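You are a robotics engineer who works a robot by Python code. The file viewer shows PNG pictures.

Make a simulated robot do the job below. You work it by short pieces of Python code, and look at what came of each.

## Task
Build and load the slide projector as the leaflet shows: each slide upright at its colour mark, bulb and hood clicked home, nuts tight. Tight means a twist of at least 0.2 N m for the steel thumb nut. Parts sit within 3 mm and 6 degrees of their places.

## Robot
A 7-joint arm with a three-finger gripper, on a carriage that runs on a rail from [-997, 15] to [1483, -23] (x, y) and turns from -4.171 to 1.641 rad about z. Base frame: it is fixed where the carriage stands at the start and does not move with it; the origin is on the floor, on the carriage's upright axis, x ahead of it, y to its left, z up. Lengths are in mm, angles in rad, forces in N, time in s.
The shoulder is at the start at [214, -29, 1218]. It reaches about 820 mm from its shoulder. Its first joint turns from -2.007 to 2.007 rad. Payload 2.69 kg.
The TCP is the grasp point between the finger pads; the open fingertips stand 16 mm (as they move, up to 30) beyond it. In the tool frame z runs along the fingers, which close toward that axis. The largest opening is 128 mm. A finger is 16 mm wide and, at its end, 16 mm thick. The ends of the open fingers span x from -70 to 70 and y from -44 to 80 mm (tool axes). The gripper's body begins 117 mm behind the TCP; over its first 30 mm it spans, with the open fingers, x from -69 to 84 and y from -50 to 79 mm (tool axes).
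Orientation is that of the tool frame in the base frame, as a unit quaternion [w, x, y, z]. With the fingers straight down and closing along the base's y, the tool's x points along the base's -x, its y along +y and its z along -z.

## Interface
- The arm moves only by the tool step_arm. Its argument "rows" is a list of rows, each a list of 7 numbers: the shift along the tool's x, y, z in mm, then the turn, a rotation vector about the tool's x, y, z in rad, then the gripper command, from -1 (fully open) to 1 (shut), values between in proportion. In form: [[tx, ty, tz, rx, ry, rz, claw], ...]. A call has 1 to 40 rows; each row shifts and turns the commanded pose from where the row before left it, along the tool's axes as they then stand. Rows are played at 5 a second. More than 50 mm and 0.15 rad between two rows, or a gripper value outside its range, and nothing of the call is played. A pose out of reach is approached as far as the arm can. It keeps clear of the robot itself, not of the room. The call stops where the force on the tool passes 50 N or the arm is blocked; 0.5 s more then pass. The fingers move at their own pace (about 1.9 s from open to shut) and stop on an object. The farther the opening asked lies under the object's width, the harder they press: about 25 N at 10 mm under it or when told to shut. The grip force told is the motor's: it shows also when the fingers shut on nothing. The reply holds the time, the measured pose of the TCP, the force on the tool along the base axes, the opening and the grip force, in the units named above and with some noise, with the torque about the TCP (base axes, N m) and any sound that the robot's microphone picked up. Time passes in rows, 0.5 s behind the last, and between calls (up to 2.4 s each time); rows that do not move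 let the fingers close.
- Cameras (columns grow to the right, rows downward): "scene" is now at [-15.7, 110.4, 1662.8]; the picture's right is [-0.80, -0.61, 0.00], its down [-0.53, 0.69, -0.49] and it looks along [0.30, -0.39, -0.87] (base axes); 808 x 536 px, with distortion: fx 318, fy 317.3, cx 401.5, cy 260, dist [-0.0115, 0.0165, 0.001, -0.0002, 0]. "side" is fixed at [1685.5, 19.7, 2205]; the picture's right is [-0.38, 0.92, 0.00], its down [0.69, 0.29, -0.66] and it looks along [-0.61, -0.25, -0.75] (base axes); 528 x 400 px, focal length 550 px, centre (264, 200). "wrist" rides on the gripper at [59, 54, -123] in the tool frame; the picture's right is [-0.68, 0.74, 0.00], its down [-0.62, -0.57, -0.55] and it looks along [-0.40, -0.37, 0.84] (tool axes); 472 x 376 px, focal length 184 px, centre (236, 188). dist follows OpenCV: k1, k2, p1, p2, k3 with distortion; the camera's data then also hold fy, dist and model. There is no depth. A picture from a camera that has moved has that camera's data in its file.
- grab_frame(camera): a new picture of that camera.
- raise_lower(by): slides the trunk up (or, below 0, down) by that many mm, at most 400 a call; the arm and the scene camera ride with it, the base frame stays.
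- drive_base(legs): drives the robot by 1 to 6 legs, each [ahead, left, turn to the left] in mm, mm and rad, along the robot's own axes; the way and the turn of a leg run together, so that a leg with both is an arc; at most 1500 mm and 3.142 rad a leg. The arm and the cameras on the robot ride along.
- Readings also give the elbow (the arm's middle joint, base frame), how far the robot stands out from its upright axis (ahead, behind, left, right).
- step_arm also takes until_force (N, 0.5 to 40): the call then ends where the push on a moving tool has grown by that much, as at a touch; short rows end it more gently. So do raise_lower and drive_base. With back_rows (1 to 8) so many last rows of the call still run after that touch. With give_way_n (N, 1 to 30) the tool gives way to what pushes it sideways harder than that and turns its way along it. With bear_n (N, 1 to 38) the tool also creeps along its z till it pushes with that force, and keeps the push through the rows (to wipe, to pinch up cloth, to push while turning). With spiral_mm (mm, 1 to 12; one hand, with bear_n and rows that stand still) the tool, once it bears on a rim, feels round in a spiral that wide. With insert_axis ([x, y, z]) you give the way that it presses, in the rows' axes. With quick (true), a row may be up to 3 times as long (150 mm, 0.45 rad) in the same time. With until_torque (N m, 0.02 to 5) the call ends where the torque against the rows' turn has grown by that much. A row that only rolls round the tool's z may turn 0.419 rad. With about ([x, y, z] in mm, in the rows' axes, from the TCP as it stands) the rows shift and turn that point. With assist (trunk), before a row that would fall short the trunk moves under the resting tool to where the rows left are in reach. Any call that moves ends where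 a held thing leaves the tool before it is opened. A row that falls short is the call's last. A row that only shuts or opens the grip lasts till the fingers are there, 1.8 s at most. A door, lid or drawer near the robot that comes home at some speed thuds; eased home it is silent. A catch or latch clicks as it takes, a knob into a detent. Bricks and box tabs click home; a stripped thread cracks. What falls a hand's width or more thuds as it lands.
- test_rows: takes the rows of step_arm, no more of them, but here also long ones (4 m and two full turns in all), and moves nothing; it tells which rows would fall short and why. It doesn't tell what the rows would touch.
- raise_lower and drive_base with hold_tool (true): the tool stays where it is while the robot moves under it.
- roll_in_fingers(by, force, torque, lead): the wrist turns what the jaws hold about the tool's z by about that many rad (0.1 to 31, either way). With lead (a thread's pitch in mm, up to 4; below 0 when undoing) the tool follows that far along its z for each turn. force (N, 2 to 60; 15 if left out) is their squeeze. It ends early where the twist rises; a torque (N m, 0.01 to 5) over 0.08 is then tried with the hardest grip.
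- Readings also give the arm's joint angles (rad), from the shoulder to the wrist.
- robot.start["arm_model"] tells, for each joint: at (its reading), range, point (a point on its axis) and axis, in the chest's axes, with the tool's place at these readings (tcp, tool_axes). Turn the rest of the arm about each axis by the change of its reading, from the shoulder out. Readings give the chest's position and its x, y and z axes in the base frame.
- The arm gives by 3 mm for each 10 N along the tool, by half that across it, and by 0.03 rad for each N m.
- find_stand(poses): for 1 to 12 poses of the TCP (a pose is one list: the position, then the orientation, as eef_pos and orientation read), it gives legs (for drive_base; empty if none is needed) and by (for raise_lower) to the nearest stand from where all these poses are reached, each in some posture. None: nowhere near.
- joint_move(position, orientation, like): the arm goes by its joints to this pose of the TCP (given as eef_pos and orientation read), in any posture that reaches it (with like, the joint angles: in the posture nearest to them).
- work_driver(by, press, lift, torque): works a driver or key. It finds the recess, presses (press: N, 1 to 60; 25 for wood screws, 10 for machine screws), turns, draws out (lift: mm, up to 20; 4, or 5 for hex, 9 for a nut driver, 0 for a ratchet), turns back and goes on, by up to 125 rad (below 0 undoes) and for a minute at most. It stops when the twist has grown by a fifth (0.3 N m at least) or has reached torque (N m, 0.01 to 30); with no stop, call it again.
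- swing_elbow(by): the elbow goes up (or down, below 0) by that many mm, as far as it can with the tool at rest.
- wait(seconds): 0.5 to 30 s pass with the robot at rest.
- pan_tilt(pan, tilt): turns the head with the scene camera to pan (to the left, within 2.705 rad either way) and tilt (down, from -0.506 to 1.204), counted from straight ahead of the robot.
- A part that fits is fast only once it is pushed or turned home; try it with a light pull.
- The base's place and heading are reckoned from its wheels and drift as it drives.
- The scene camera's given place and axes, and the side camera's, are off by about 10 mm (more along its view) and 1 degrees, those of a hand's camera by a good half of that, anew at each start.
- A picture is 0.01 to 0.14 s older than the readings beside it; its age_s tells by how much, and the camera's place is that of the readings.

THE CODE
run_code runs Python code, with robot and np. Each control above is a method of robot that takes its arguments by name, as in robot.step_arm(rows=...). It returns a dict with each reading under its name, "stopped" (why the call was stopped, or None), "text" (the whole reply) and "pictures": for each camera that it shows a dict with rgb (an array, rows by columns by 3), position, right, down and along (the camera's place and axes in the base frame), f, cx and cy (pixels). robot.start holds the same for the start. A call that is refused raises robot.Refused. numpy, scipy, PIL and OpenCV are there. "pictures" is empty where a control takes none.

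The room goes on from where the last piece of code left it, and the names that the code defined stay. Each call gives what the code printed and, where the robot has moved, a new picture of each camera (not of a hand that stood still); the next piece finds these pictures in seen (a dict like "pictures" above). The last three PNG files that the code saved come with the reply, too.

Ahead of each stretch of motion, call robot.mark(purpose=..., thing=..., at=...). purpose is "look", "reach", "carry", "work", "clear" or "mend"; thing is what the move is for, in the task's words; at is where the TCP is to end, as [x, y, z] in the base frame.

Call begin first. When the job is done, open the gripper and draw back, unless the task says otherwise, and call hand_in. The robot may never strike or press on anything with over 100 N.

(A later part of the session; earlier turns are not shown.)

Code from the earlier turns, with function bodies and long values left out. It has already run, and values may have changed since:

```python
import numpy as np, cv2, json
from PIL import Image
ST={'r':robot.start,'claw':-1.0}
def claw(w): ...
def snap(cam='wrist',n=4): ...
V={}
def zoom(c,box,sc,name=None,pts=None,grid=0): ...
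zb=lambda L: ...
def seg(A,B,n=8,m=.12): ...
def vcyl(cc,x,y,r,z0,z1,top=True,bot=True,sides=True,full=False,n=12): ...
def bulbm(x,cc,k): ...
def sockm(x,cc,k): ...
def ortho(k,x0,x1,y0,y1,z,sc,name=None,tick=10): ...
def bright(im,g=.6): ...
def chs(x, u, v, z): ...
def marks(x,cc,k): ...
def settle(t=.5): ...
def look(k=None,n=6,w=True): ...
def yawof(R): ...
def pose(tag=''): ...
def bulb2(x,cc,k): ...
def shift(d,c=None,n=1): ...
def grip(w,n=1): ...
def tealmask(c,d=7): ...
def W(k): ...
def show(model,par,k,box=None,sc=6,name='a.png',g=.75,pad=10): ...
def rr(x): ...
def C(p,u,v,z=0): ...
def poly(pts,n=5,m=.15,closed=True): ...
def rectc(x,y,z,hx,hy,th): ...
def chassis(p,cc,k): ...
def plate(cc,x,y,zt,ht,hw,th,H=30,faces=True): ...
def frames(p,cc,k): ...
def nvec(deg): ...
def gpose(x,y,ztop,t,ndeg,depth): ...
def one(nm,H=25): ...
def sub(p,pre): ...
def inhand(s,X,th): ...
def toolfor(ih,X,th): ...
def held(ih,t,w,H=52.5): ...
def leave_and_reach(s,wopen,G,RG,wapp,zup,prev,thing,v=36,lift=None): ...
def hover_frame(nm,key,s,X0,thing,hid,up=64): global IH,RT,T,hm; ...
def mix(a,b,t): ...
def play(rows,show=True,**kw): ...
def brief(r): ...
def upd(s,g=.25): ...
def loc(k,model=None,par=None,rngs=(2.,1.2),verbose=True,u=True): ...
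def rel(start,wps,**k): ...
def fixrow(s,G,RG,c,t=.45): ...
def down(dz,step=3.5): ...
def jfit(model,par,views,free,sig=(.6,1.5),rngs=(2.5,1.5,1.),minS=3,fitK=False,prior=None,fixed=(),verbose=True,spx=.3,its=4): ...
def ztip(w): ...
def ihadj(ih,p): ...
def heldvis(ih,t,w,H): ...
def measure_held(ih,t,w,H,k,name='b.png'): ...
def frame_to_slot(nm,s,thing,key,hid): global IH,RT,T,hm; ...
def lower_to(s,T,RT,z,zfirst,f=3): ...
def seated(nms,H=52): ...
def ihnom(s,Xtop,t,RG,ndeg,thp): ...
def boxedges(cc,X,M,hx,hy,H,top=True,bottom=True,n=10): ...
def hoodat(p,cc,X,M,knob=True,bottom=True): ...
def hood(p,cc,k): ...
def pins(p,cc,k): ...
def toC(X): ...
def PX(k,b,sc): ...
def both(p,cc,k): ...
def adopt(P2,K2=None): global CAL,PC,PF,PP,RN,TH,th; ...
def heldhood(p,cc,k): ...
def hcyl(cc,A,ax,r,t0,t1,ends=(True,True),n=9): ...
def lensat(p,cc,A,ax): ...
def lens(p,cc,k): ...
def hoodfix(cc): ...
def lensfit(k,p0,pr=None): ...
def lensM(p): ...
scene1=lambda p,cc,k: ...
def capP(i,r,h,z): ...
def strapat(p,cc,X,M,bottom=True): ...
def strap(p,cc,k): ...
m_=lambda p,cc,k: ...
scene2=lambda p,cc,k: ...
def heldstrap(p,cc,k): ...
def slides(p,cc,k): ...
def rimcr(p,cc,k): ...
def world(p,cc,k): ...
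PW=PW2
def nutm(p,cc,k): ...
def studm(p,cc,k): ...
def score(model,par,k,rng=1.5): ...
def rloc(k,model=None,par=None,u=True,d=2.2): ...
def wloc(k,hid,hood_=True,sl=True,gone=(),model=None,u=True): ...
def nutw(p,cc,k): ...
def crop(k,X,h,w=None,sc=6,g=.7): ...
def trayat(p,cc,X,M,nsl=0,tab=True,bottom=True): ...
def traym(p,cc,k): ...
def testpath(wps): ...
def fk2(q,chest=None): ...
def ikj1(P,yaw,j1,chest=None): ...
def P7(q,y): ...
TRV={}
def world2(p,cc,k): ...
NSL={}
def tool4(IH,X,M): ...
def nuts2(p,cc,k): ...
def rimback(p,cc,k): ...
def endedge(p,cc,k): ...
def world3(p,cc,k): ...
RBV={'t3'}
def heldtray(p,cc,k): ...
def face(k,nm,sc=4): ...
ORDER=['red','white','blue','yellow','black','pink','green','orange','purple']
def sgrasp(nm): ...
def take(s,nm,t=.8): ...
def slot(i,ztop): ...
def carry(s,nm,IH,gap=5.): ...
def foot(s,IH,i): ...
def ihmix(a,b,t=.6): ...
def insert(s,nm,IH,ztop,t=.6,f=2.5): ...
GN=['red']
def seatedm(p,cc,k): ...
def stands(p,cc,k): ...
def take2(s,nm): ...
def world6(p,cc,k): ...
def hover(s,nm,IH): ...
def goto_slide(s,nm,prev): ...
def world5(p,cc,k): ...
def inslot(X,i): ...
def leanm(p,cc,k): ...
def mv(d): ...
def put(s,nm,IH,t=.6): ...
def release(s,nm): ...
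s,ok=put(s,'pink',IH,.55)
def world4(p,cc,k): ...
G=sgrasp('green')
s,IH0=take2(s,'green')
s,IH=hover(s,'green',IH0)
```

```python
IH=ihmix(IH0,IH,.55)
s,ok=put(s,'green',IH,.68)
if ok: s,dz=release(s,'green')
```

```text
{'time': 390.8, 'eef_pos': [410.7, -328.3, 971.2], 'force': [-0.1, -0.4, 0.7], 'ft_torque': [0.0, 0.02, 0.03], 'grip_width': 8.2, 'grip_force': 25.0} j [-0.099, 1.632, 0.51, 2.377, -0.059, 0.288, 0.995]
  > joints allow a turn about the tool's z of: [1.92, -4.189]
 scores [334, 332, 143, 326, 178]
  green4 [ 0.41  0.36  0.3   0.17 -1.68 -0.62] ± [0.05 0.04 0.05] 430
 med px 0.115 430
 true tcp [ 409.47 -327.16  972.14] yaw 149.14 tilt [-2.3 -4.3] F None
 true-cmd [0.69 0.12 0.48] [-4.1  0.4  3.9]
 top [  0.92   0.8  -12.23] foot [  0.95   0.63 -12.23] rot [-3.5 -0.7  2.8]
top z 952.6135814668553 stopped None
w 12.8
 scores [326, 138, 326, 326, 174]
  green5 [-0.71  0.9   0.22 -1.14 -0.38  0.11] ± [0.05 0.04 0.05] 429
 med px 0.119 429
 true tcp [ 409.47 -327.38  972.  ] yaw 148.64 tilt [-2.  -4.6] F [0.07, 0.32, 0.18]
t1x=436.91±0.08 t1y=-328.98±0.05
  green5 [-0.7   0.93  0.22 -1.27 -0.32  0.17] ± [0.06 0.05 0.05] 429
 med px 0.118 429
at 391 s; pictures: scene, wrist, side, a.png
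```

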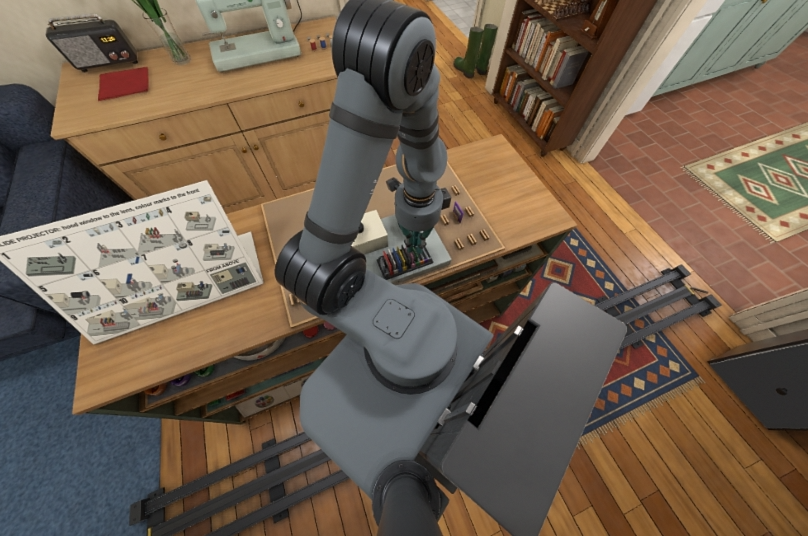

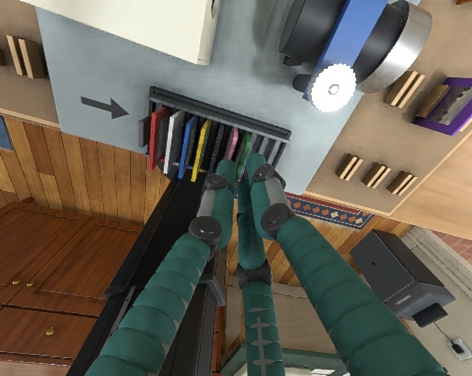

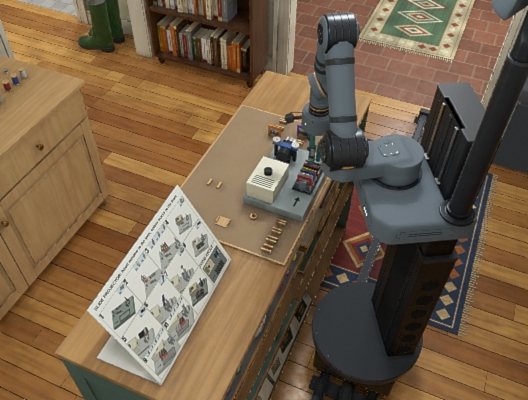

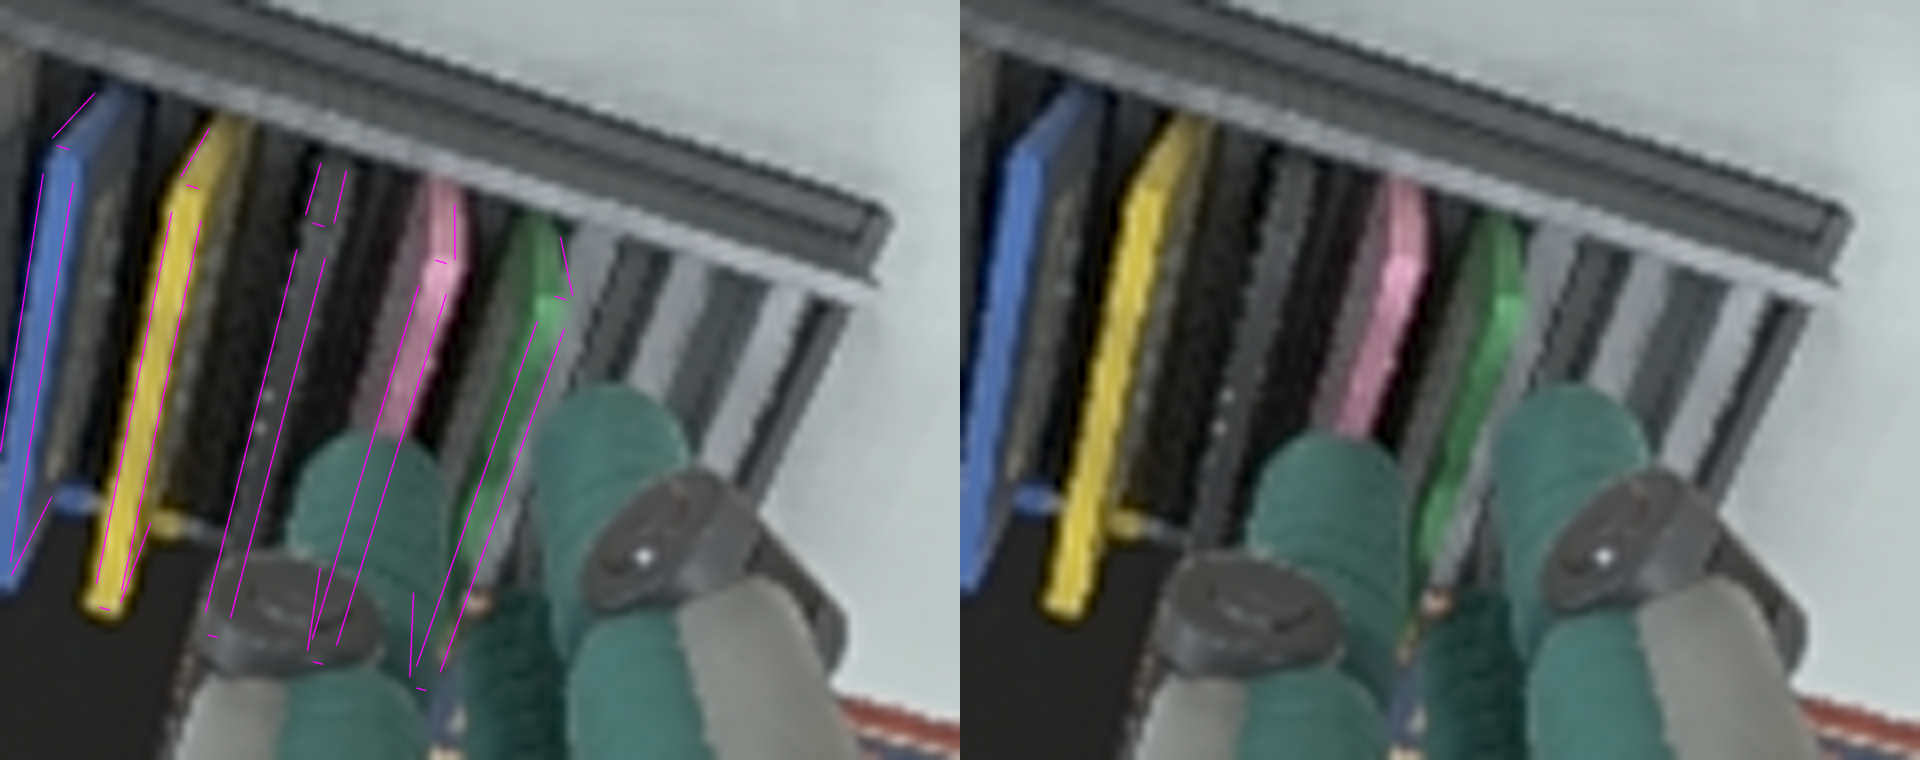

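```python
s=goto_slide(s,'orange','green')
G=sgrasp('orange');assert np.linalg.norm((s[0]-G)[:2])<3
s,IH0=take2(s,'orange')
s,IH=hover(s,'orange',IH0)
```

```text
12 every row is in reach
{'time': 394.3, 'eef_pos': [255.0, -525.7, 943.3], 'force': [0.1, 0.5, -0.5], 'ft_torque': [-0.02, 0.04, 0.0], 'grip_width': 22.0, 'grip_force': 0.2} j [0.361, 0.937, 0.967, 1.422, -0.232, 0.88, 1.089]
  > joints allow a turn about the tool's z of: [2.094, -4.363]
 scores [155, 58, 155, 154, 135]
  orange1 [-1.14  1.14  0.24 -0.76  0.15  0.57] ± [0.09 0.11 0.26] 210
 med px 0.134 210
 true tcp [ 254.95 -524.54  942.28] yaw 148.97 tilt [0.1 2.4] F [0.15, -0.07, 0.05]
 true-cmd [-0.56 -1.01 -0.01] [ 2.4 -0.1 -1.4]
{'time': 396.5, 'eef_pos': [255.7, -524.7, 927.1], 'force': [0.2, 0.2, 0.8], 'ft_torque': [-0.03, 0.01, -0.01], 'grip_width': 7.9, 'grip_force': 24.6} j [0.349, 0.955, 1.0, 1.429, -0.209, 0.826, 1.094]
  > mean force: [0.16, 0.06, -0.02]
  > joints allow a turn about the tool's z of: [1.92, -4.363]
 scores [115, 47, 115, 105, 115]
  orange2 [-1.61 -0.29 -0.39 -1.59  0.37 -0.32] ± [0.15 0.13 0.3 ] 152
 med px 0.127 152
 true tcp [ 255.15 -523.36  926.94] yaw 148.93 tilt [-1.1 -4. ] F [0.16, 0.06, -0.02]
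 true-cmd [-0.69 -0.42 -0.36] [-2.6  1.1 -2.9]
IH [ 2.78 -1.52 18.45]
13 every row is in reach
{'time': 399.6, 'eef_pos': [398.5, -328.1, 989.9], 'force': [-0.1, 0.6, -1.1], 'ft_torque': [-0.05, 0.01, -0.01], 'grip_width': 7.9, 'grip_force': 24.9} j [-0.033, 1.587, 0.449, 2.37, -0.079, 0.37, 0.956]
  > joints allow a turn about the tool's z of: [1.92, -4.014]
 scores [375, 158, 375, 341, 195]
  orange3 [-0.13  0.07  1.02 -0.25 -0.78  1.29] ± [0.06 0.05 0.06] 481
 med px 0.113 481
 true tcp [ 398.11 -328.12  989.26] yaw 148.95 tilt [-0.2 -3.8] F [0.06, 0.03, -0.19]
 true-cmd [2.15 0.01 0.96] [ 0.2  0.1 -1.3]
t1x=436.91±0.09 t1y=-328.94±0.05 t1a=-17.38±0.73
  orange3 [-0.13  0.08  1.02 -0.3  -0.81  1.32] ± [0.06 0.06 0.06] 480
 med px 0.111 480
dn=0.02±0.15 dl=-0.20±0.19 dz=-0.05±0.54 rn=0.05±3.42 rl=-1.90±2.88 rz=0.48±4.23
 med px 0.097 35
 top [2.14 0.01 5.97] foot [2.14 0.01 5.97] rot [ 0.1  0.1 -1. ]
 top [ 2.16 -0.19  5.92] foot [ 2.26 -0.18  5.92] rot [ 0.2 -1.8 -0.5]
qxgreen=0.36±0.09 qzgreen=1.30±0.48
 med px 0.339 219
at 400 s; pictures: scene, wrist, side, c.png, b.png
```

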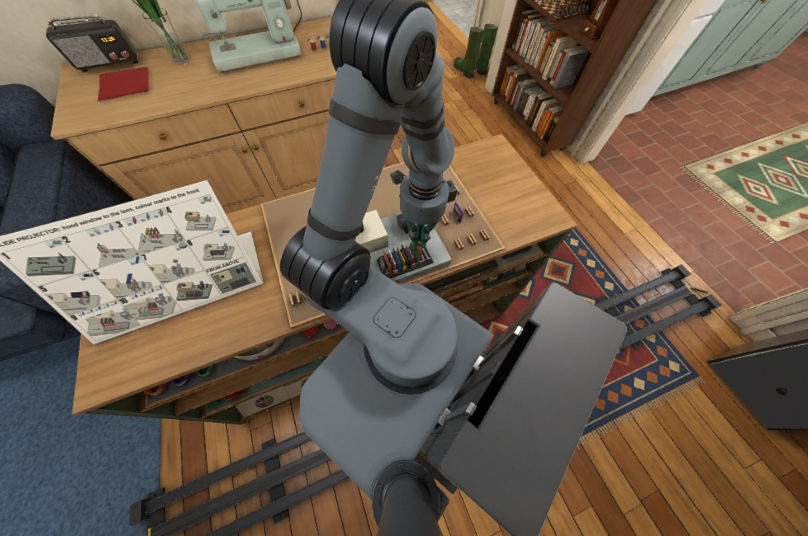

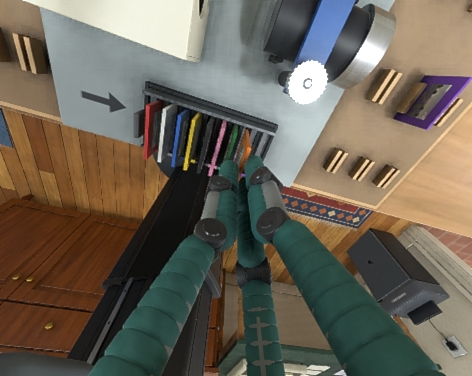

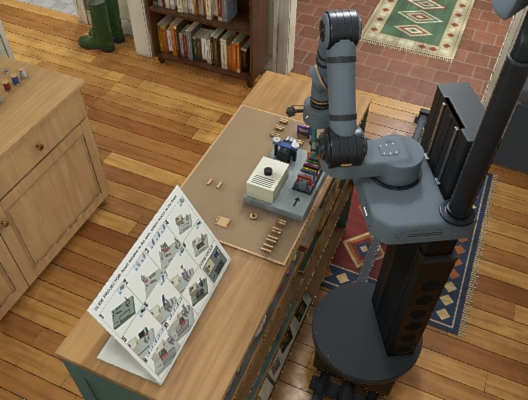

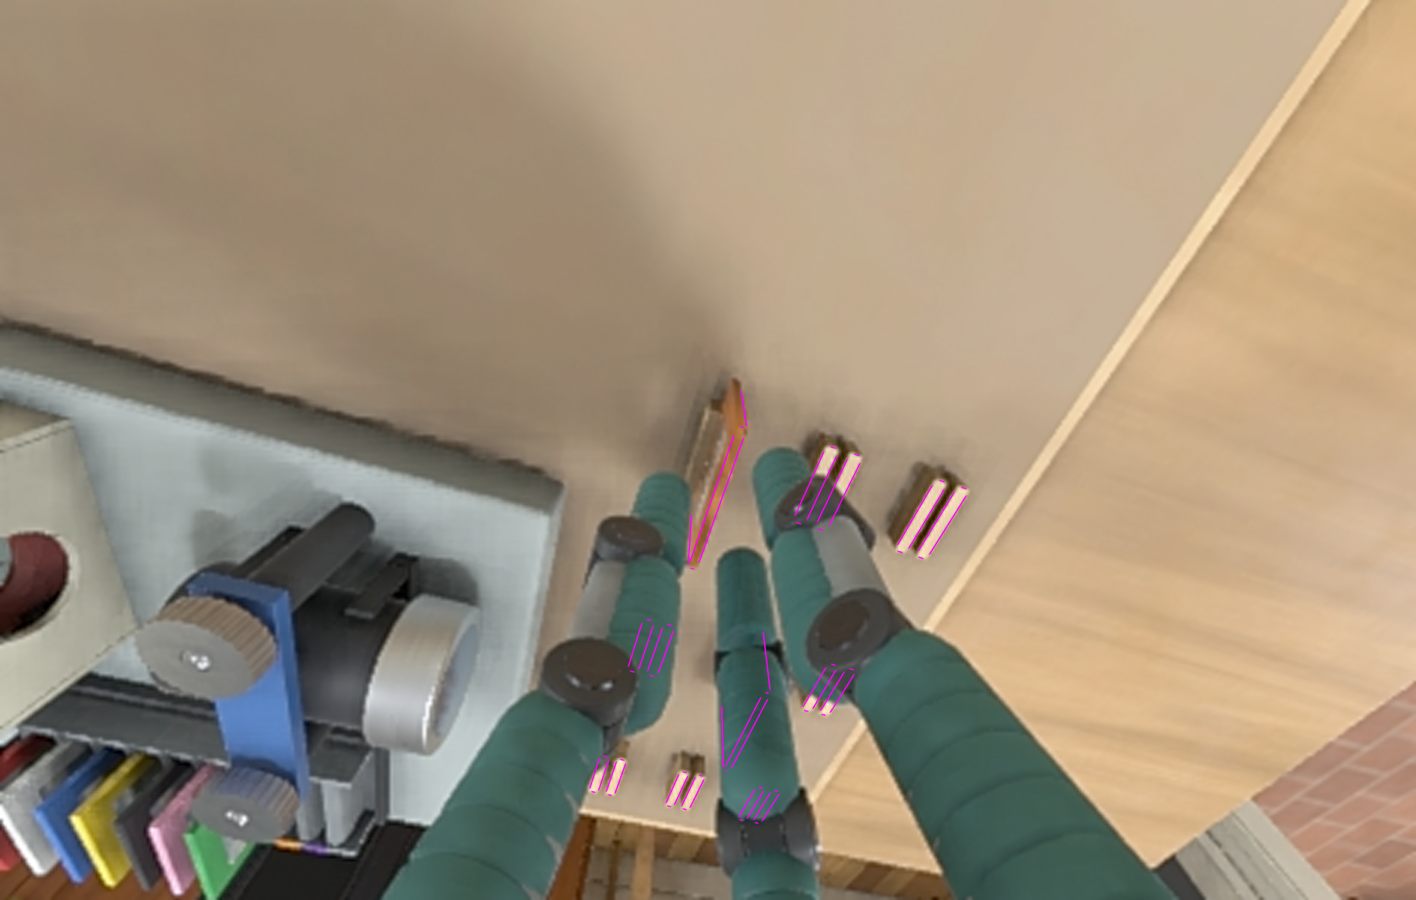

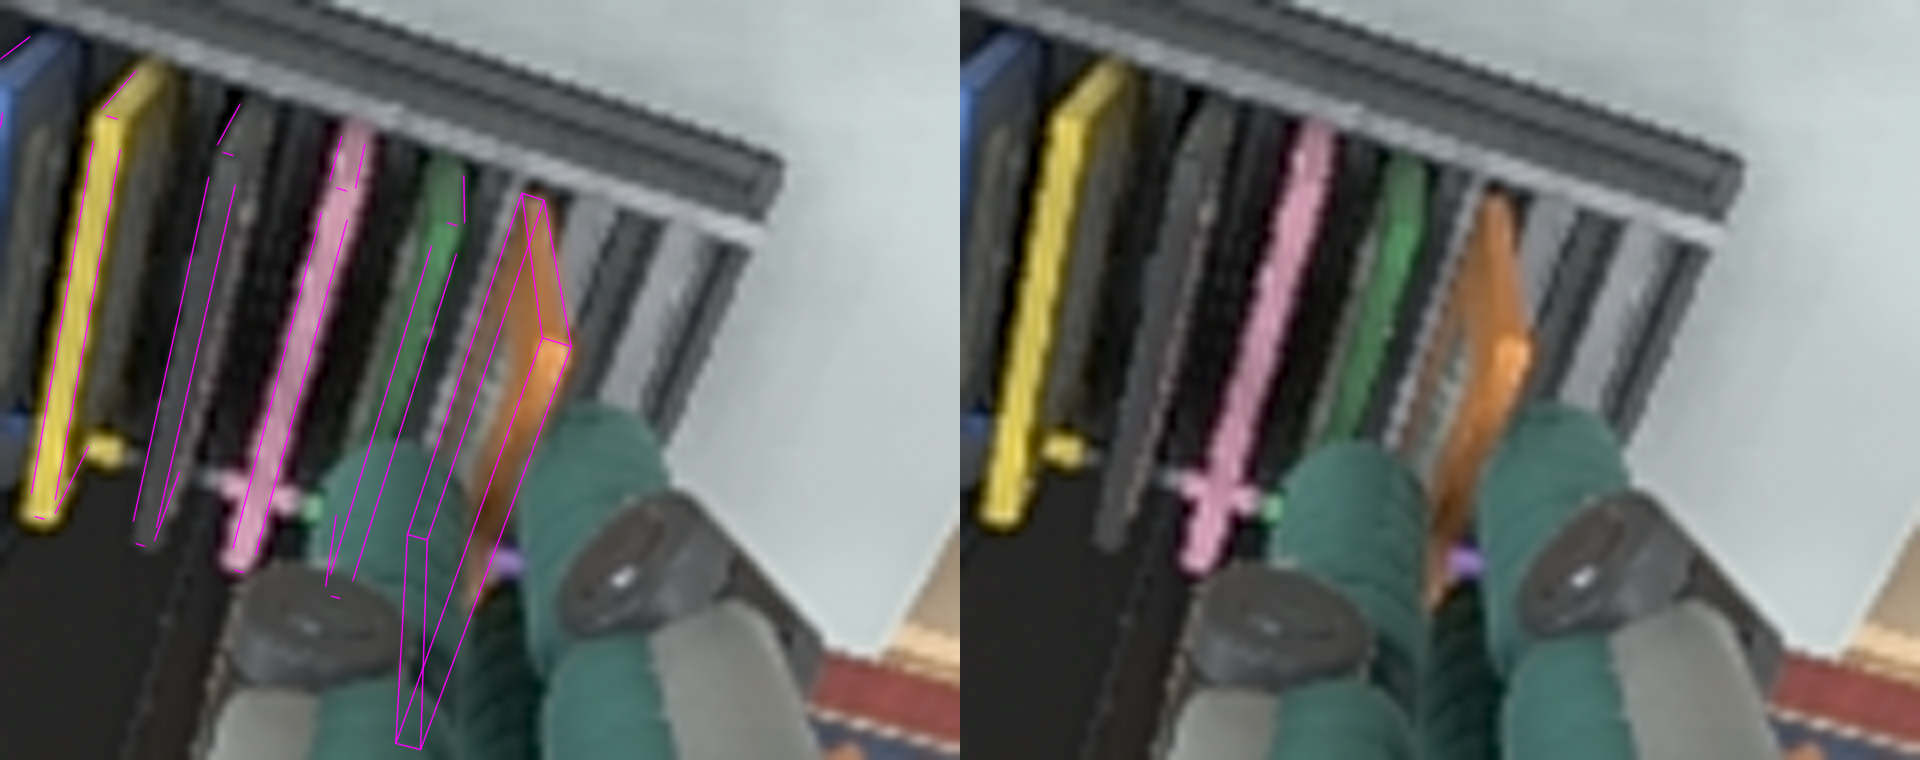

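```python
s,ok=put(s,'orange',IH,.6)
if ok: s,dz=release(s,'orange')
```

```text
{'time': 401.8, 'eef_pos': [395.9, -329.8, 970.3], 'force': [0.6, -0.1, 0.4], 'ft_torque': [-0.05, -0.03, -0.05], 'grip_width': 7.6, 'grip_force': 25.0} j [-0.035, 1.595, 0.52, 2.36, -0.056, 0.3, 0.963]
  > joints allow a turn about the tool's z of: [2.094, -4.014]
 scores [331, 319, 139, 330, 188]
  orange4 [-0.1   0.85 -0.18 -0.73 -1.56 -0.43] ± [0.05 0.04 0.05] 434
 med px 0.122 434
 true tcp [ 394.98 -328.43  970.87] yaw 148.96 tilt [ 2.2 -3.9] F None
 true-cmd [-0.01 -0.46 -0.2 ] [ 0.2 -3.4 -1.1]
 top [ -0.92  -0.49 -12.45] foot [ -0.75  -0.48 -12.45] rot [ 0.2 -3.4 -0.5]
top z 952.3941697854867 stopped None
w 12.5
 scores [335, 322, 140, 336, 195]
  orange5 [-0.    0.89 -0.24 -0.99 -0.67 -0.57] ± [0.05 0.04 0.05] 432
 med px 0.106 432
 true tcp [ 395.08 -327.98  970.76] yaw 148.94 tilt [ 0.3 -5. ] F [0.2, 0.09, -0.26]
t1x=436.75±0.09 t1y=-328.95±0.05
  orange5 [-0.04  0.89 -0.25 -0.99 -0.79 -0.57] ± [0.06 0.05 0.05] 437
 med px 0.104 437
at 403 s; pictures: scene, wrist, side, a.png
```

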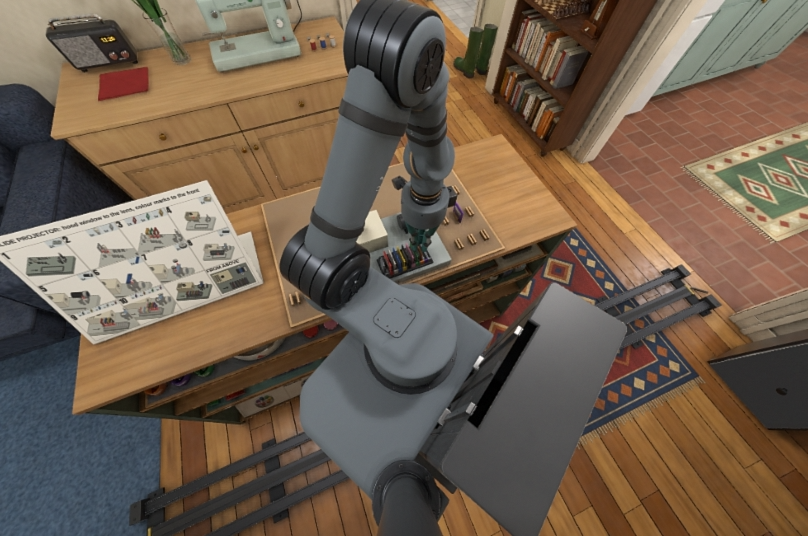

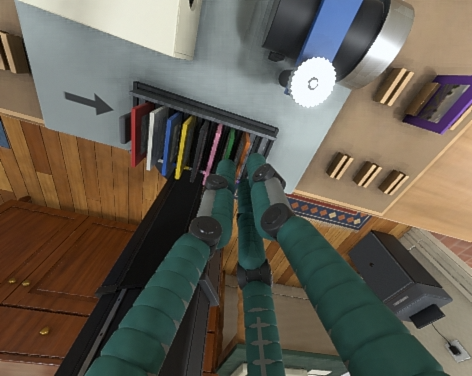

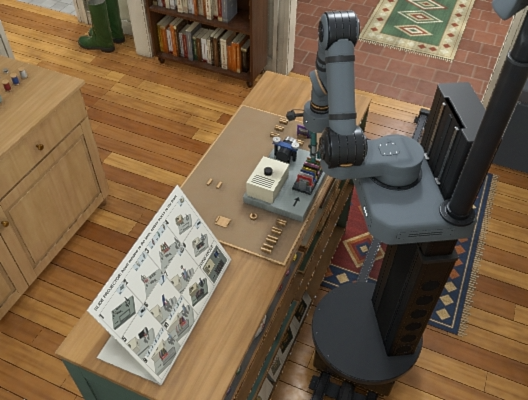

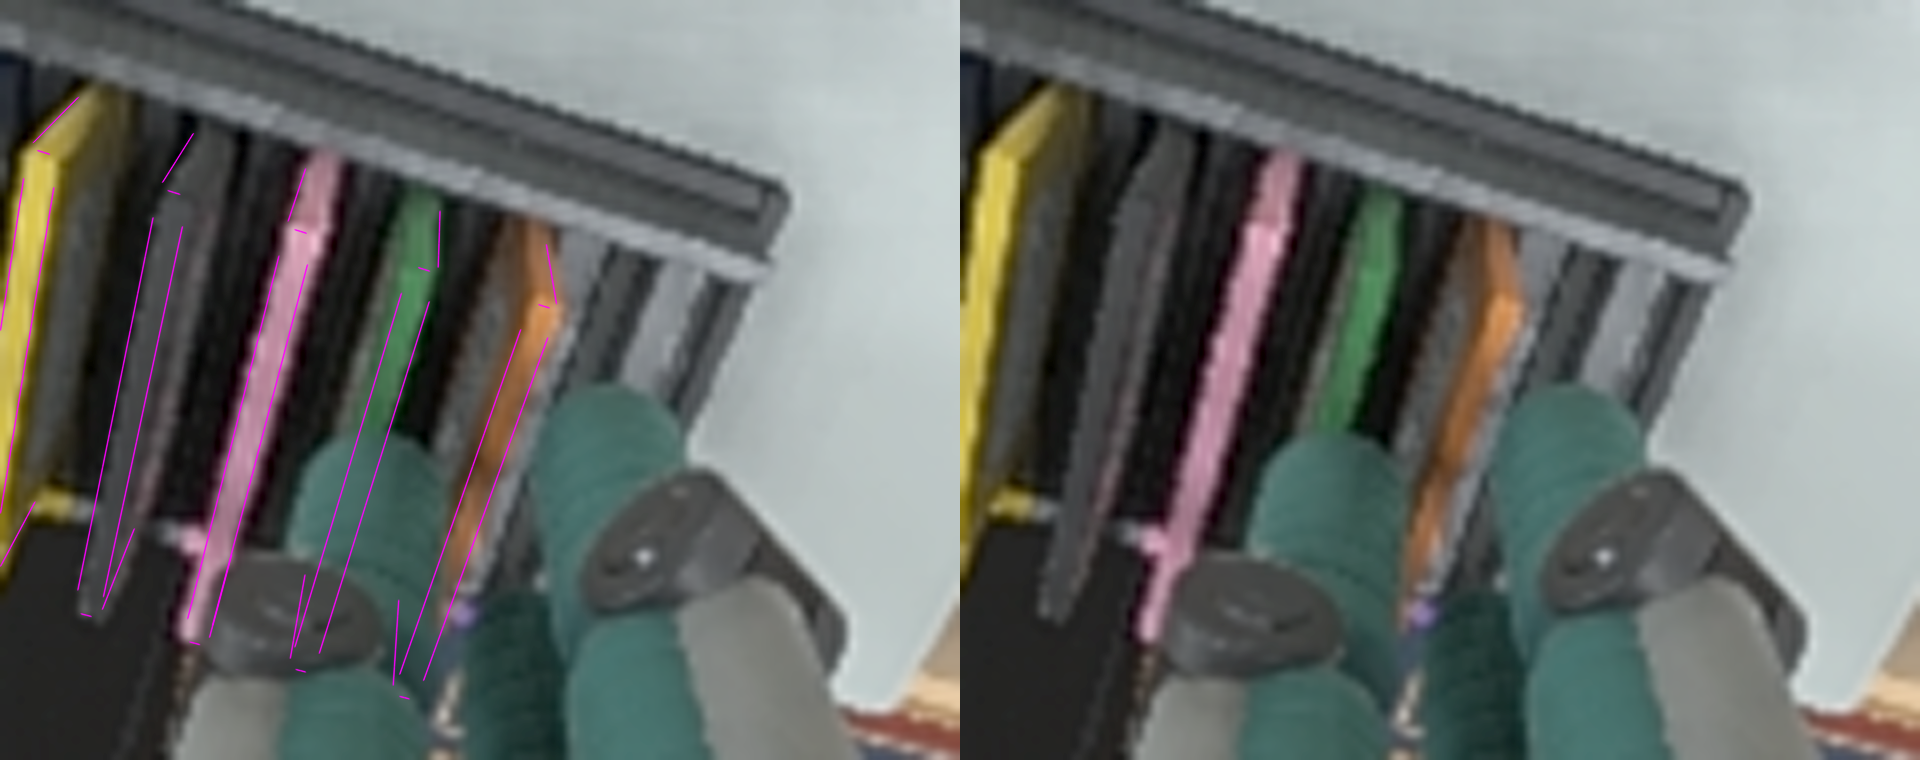

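```python
s=goto_slide(s,'purple','orange')
G=sgrasp('purple');assert np.linalg.norm((s[0]-G)[:2])<3
s,IH0=take2(s,'purple')
s,IH=hover(s,'purple',IH0)
```

```text
10 every row is in reach
{'time': 405.0, 'eef_pos': [214.4, -426.6, 942.5], 'force': [-0.2, 0.3, 0.6], 'ft_torque': [0.01, -0.01, -0.04], 'grip_width': 22.1, 'grip_force': 0.2} j [0.396, 1.138, 0.876, 1.644, -0.187, 0.721, 0.895]
  > joints allow a turn about the tool's z of: [2.094, -4.014]
 scores [216, 54, 216, 216, 160]
  purple1 [-0.7   0.87 -1.1  -0.39  0.2  -1.92] ± [0.09 0.1  0.09] 279
 med px 0.119 279
 true tcp [ 213.74 -426.75  942.06] yaw 149.03 tilt [-3.8  0.7] F [-0.15, 0.25, -0.24]
 true-cmd [-0.24  0.98 -0.23] [ 0.7  3.8 -0.3]
{'time': 407.2, 'eef_pos': [214.6, -429.6, 927.8], 'force': [-0.9, -0.9, 0.5], 'ft_torque': [0.03, 0.0, -0.01], 'grip_width': 8.1, 'grip_force': 25.3} j [0.394, 1.136, 0.92, 1.63, -0.175, 0.686, 0.909]
  > mean force: [-0.27, 0.16, -0.15]
  > joints allow a turn about the tool's z of: [2.094, -4.014]
 scores [193, 77, 218, 81, 39]
  purple2 [-1.99 -0.32  0.83  0.66  1.13 -0.75] ± [0.09 0.07 0.07] 273
 med px 0.106 273
 true tcp [ 213.73 -428.73  926.92] yaw 148.95 tilt [-1.7  0.5] F [-0.27, 0.16, -0.15]
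 true-cmd [-0.43 -0.41 -0.5 ] [ 0.9  4.  -2. ]
IH [ 2.24 -2.46 18.44]
11 every row is in reach
{'time': 409.9, 'eef_pos': [384.3, -331.1, 986.5], 'force': [-0.9, 0.6, -0.2], 'ft_torque': [0.03, 0.03, -0.03], 'grip_width': 8.1, 'grip_force': 25.3} j [0.017, 1.552, 0.463, 2.344, -0.096, 0.386, 0.949]
  > joints allow a turn about the tool's z of: [2.094, -4.014]
 scores [387, 383, 175, 385, 229]
  purple3 [ 0.16  0.65 -0.34  0.05 -1.37  1.15] ± [0.06 0.05 0.05] 490
 med px 0.112 490
 true tcp [ 384.39 -329.94  987.93] yaw 148.96 tilt [-0.2  0.5] F [0.16, 0.12, -0.23]
 true-cmd [ 1.17 -0.91 -0.36] [ 0.1  0.2 -0.8]
t1x=436.75±0.10 t1y=-328.89±0.05 t1a=-16.92±0.76
  purple3 [ 0.19  0.68 -0.33 -0.07 -1.32  1.2 ] ± [0.06 0.06 0.06] 497
 med px 0.114 497
dn=0.16±0.16 dl=-0.39±0.21 dz=-0.11±0.54 rn=-10.18±4.86 rl=-12.33±3.40 rz=-1.53±4.41
 med px 0.175 28
 top [ 1.22 -0.9   4.66] foot [ 1.2  -0.9   4.66] rot [-0.   0.3 -1.2]
 top [ 1.38 -1.29  4.55] foot [ 1.98 -1.8   4.55] rot [-10.2 -12.1  -2.7]
qxorange=-0.74±0.08 qzorange=-2.01±0.60
 med px 0.257 259
at 410 s; pictures: scene, wrist, side, c.png, b.png
```

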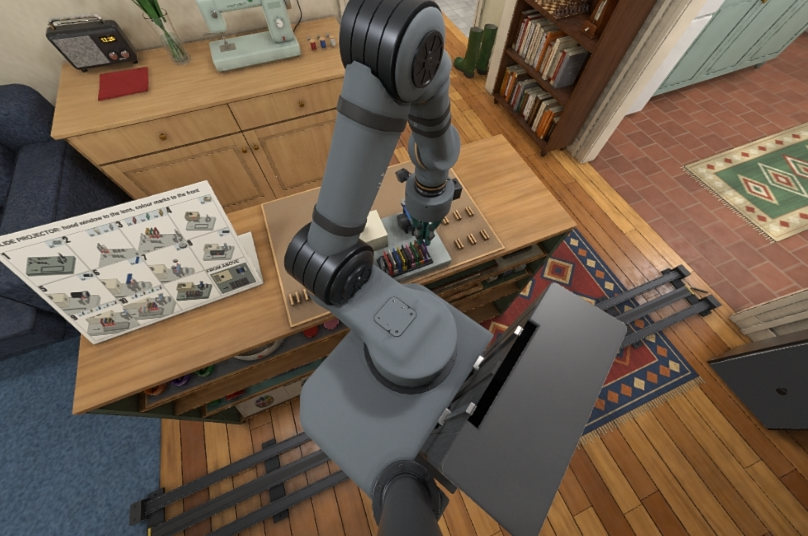

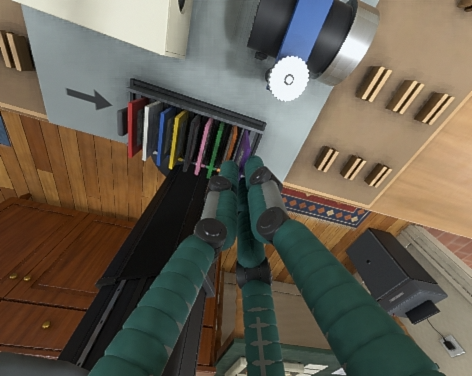

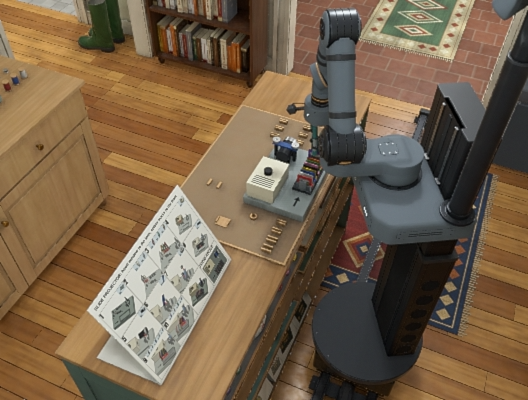

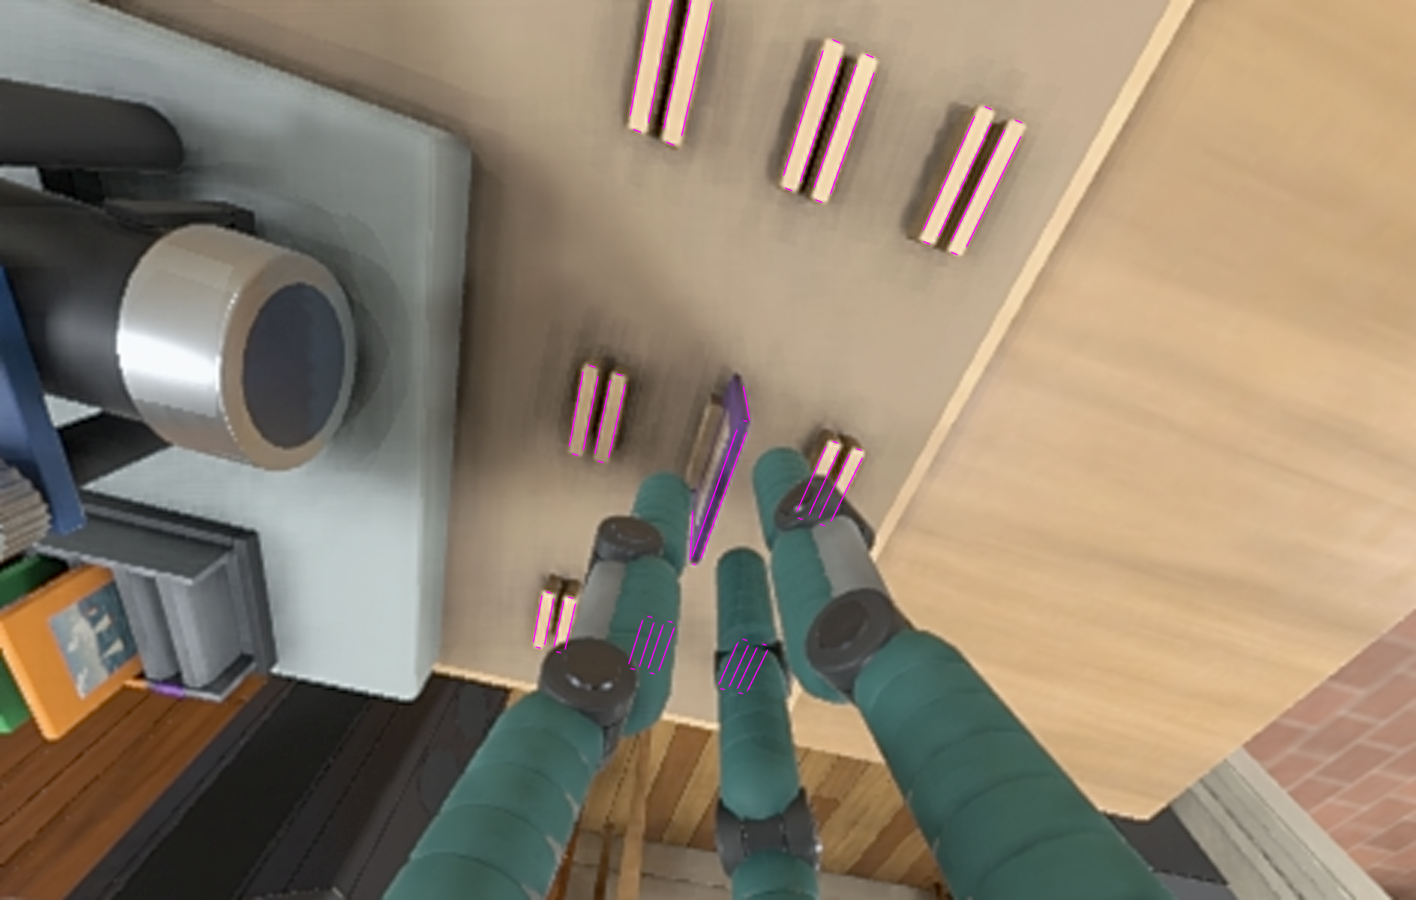

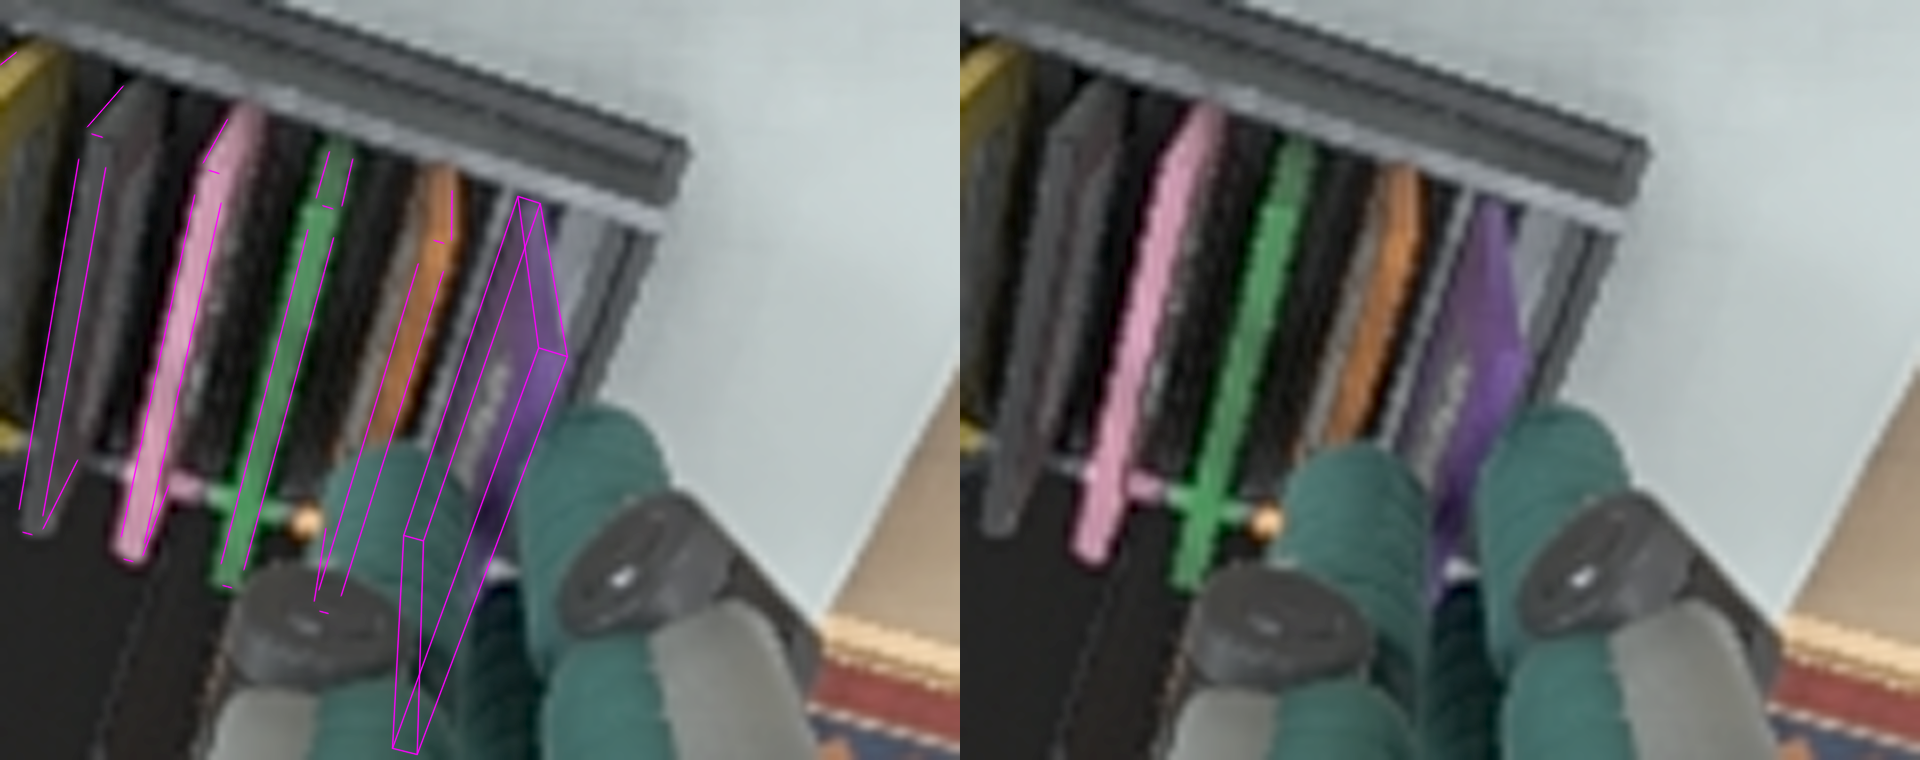

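```python
IH=ihmix(IH0,IH,.25)
s,ok=put(s,'purple',IH,.55)
if ok: s,dz=release(s,'purple')
```

```text
{'time': 412.1, 'eef_pos': [383.0, -328.2, 972.2], 'force': [1.8, 0.1, 0.2], 'ft_torque': [0.01, -0.1, -0.04], 'grip_width': 7.5, 'grip_force': 24.9} j [0.014, 1.567, 0.525, 2.342, -0.073, 0.319, 0.951]
  > joints allow a turn about the tool's z of: [2.094, -4.014]
 scores [378, 151, 378, 224, 271]
  purple4 [-1.33 -0.29 -0.59  1.   -1.12  0.19] ± [0.05 0.04 0.05] 485
 med px 0.107 485
 true tcp [ 382.51 -328.05  971.29] yaw 148.92 tilt [2.3 1. ] F None
 true-cmd [-0.19  0.54 -0.36] [-1.  -4.  -2.4]
 top [ -0.65   0.88 -12.01] foot [ -0.45   0.84 -12.01] rot [-0.9 -4.1 -2.1]
top z 952.8417552075024 stopped None
w 12.9
 scores [372, 145, 372, 230, 276]
  purple5 [-1.34 -0.29 -0.63  0.16 -1.38  0.28] ± [0.06 0.04 0.05] 476
 med px 0.118 476
 true tcp [ 382.32 -327.93  971.29] yaw 148.90 tilt [ 2.4 -0.5] F [0.47, -0.26, -0.25]
t1x=436.87±0.10 t1y=-328.82±0.05
  purple5 [-1.31 -0.27 -0.62  0.08 -1.32  0.34] ± [0.06 0.05 0.05] 480
 med px 0.118 480
at 413 s; pictures: scene, wrist, side, a.png
```

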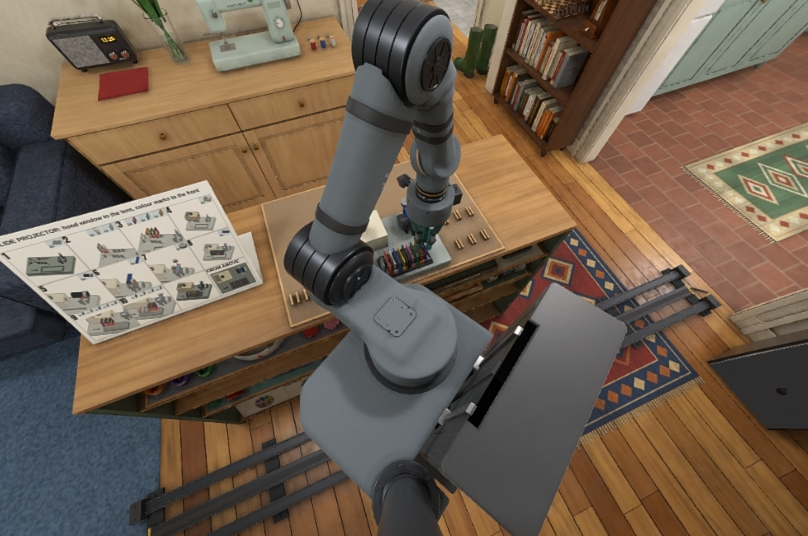

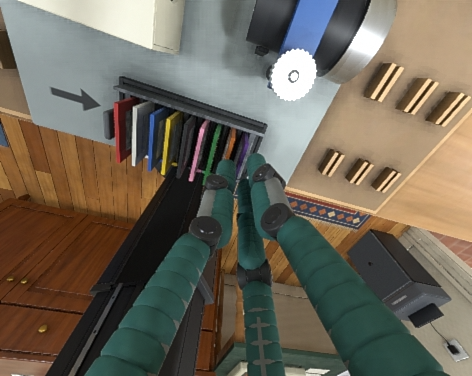

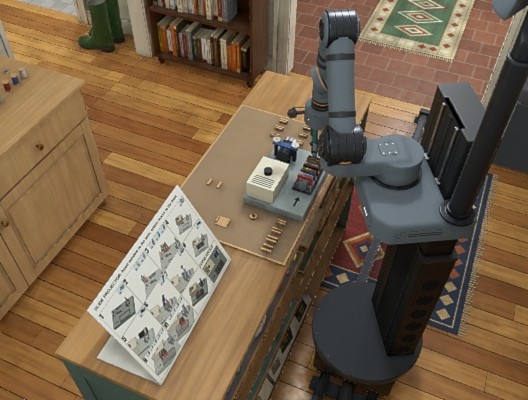

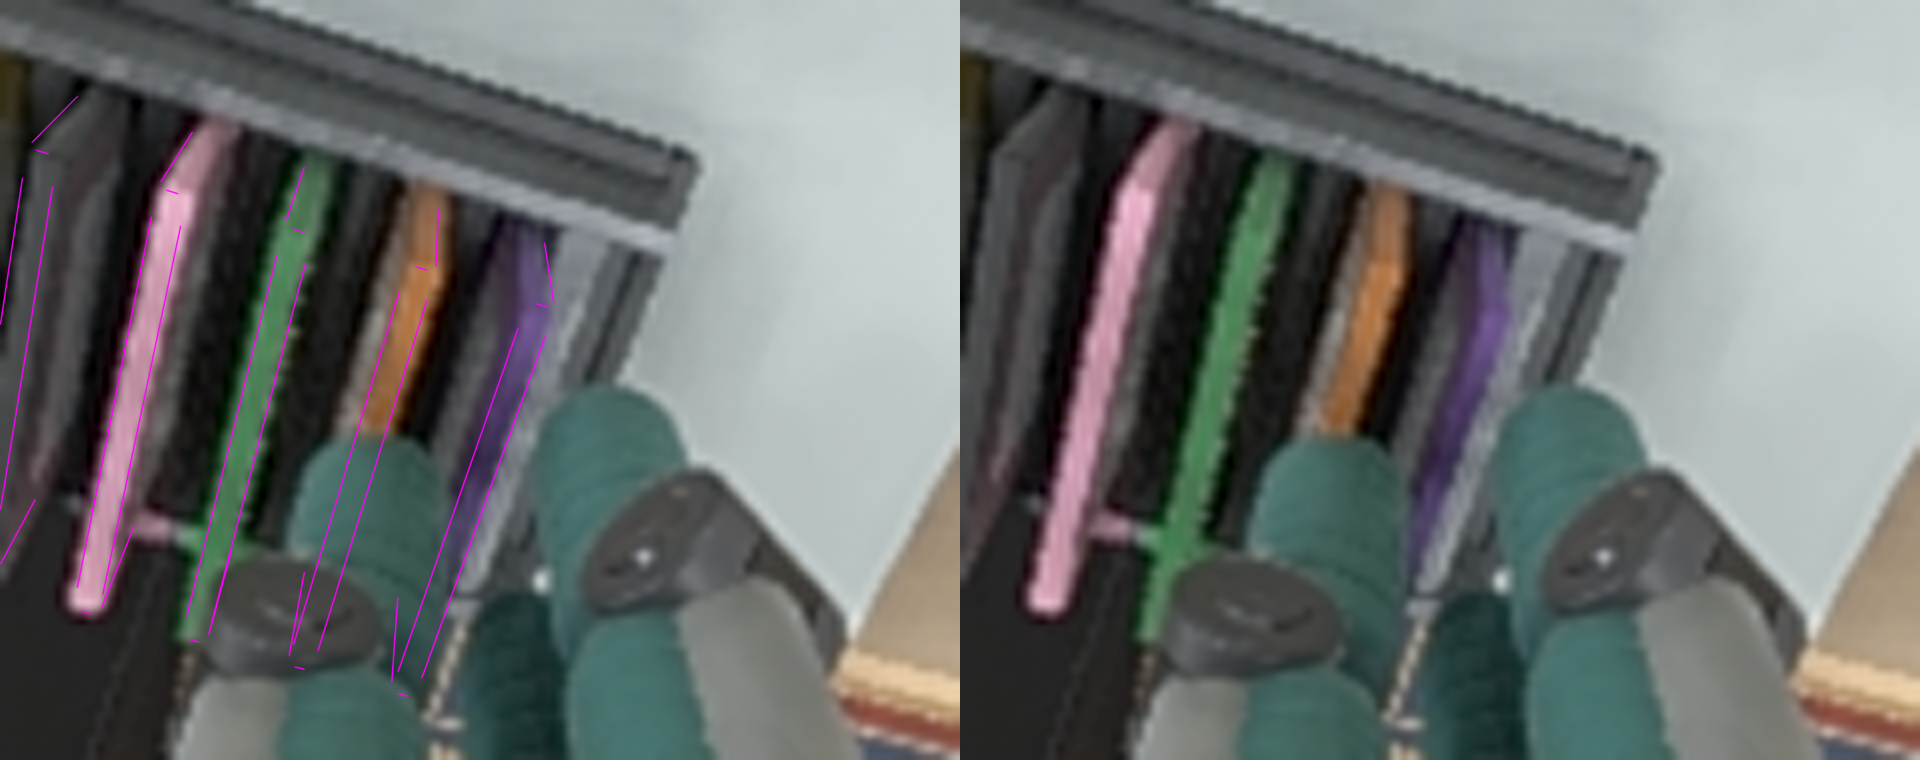

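```python
p=s[0];E=[330,-345,1085]
robot.mark(purpose='clear',thing='slide projector',at=E)
rows=rel(s,[([p[0],p[1],1005],None,claw(20)),(E,None,-1.)],v=22,blend=20)
print(len(rows),robot.test_rows(rows=rows)['text'][:200])
r=play(rows);settle(1.)
k='fin';c=look(k,n=12,w=False);TRV[k]='t1';NSL[k]=9;RBV.add(k)
s=wloc(k,'mygrsdnwUeTBR',model=world4,gone=tuple(GN))
print(ST['r']['grip_width'])
zoom(c,(0,0,472,376),4,'a.png')
a=show(seatedm,PW,k,None,12,'b.png')
c2=snap('scene',10);zoom(c2,(320,180,480,310),10,'c.png');
```

```text
9 every row is in reach
{'time': 414.9, 'eef_pos': [331.6, -345.5, 1084.1], 'force': [-0.1, -0.8, -0.7], 'ft_torque': [0.01, 0.03, -0.02], 'grip_width': 128.0, 'grip_force': 0.1} j [0.209, 1.395, 0.255, 2.1, -0.239, 0.923, 0.764]
  > joints allow a turn about the tool's z of: [2.269, -3.84]
 scores [473, 426, 472, 472, 309]
  fin [-0.53  0.21 -1.31  1.39 -0.55  0.19] ± [0.13 0.12 0.07] 591
 med px 0.103 591
 true tcp [ 329.17 -345.47 1084.63] yaw 149.04 tilt [ 2.7 -0. ] F [-0.08, -0.18, 0.46]
 true-cmd [-0.83 -0.47 -0.37] [-1.8 -3.4  0.2]
128.0
at 416 s; pictures: scene, wrist, side, a.png, b.png, c.png
```

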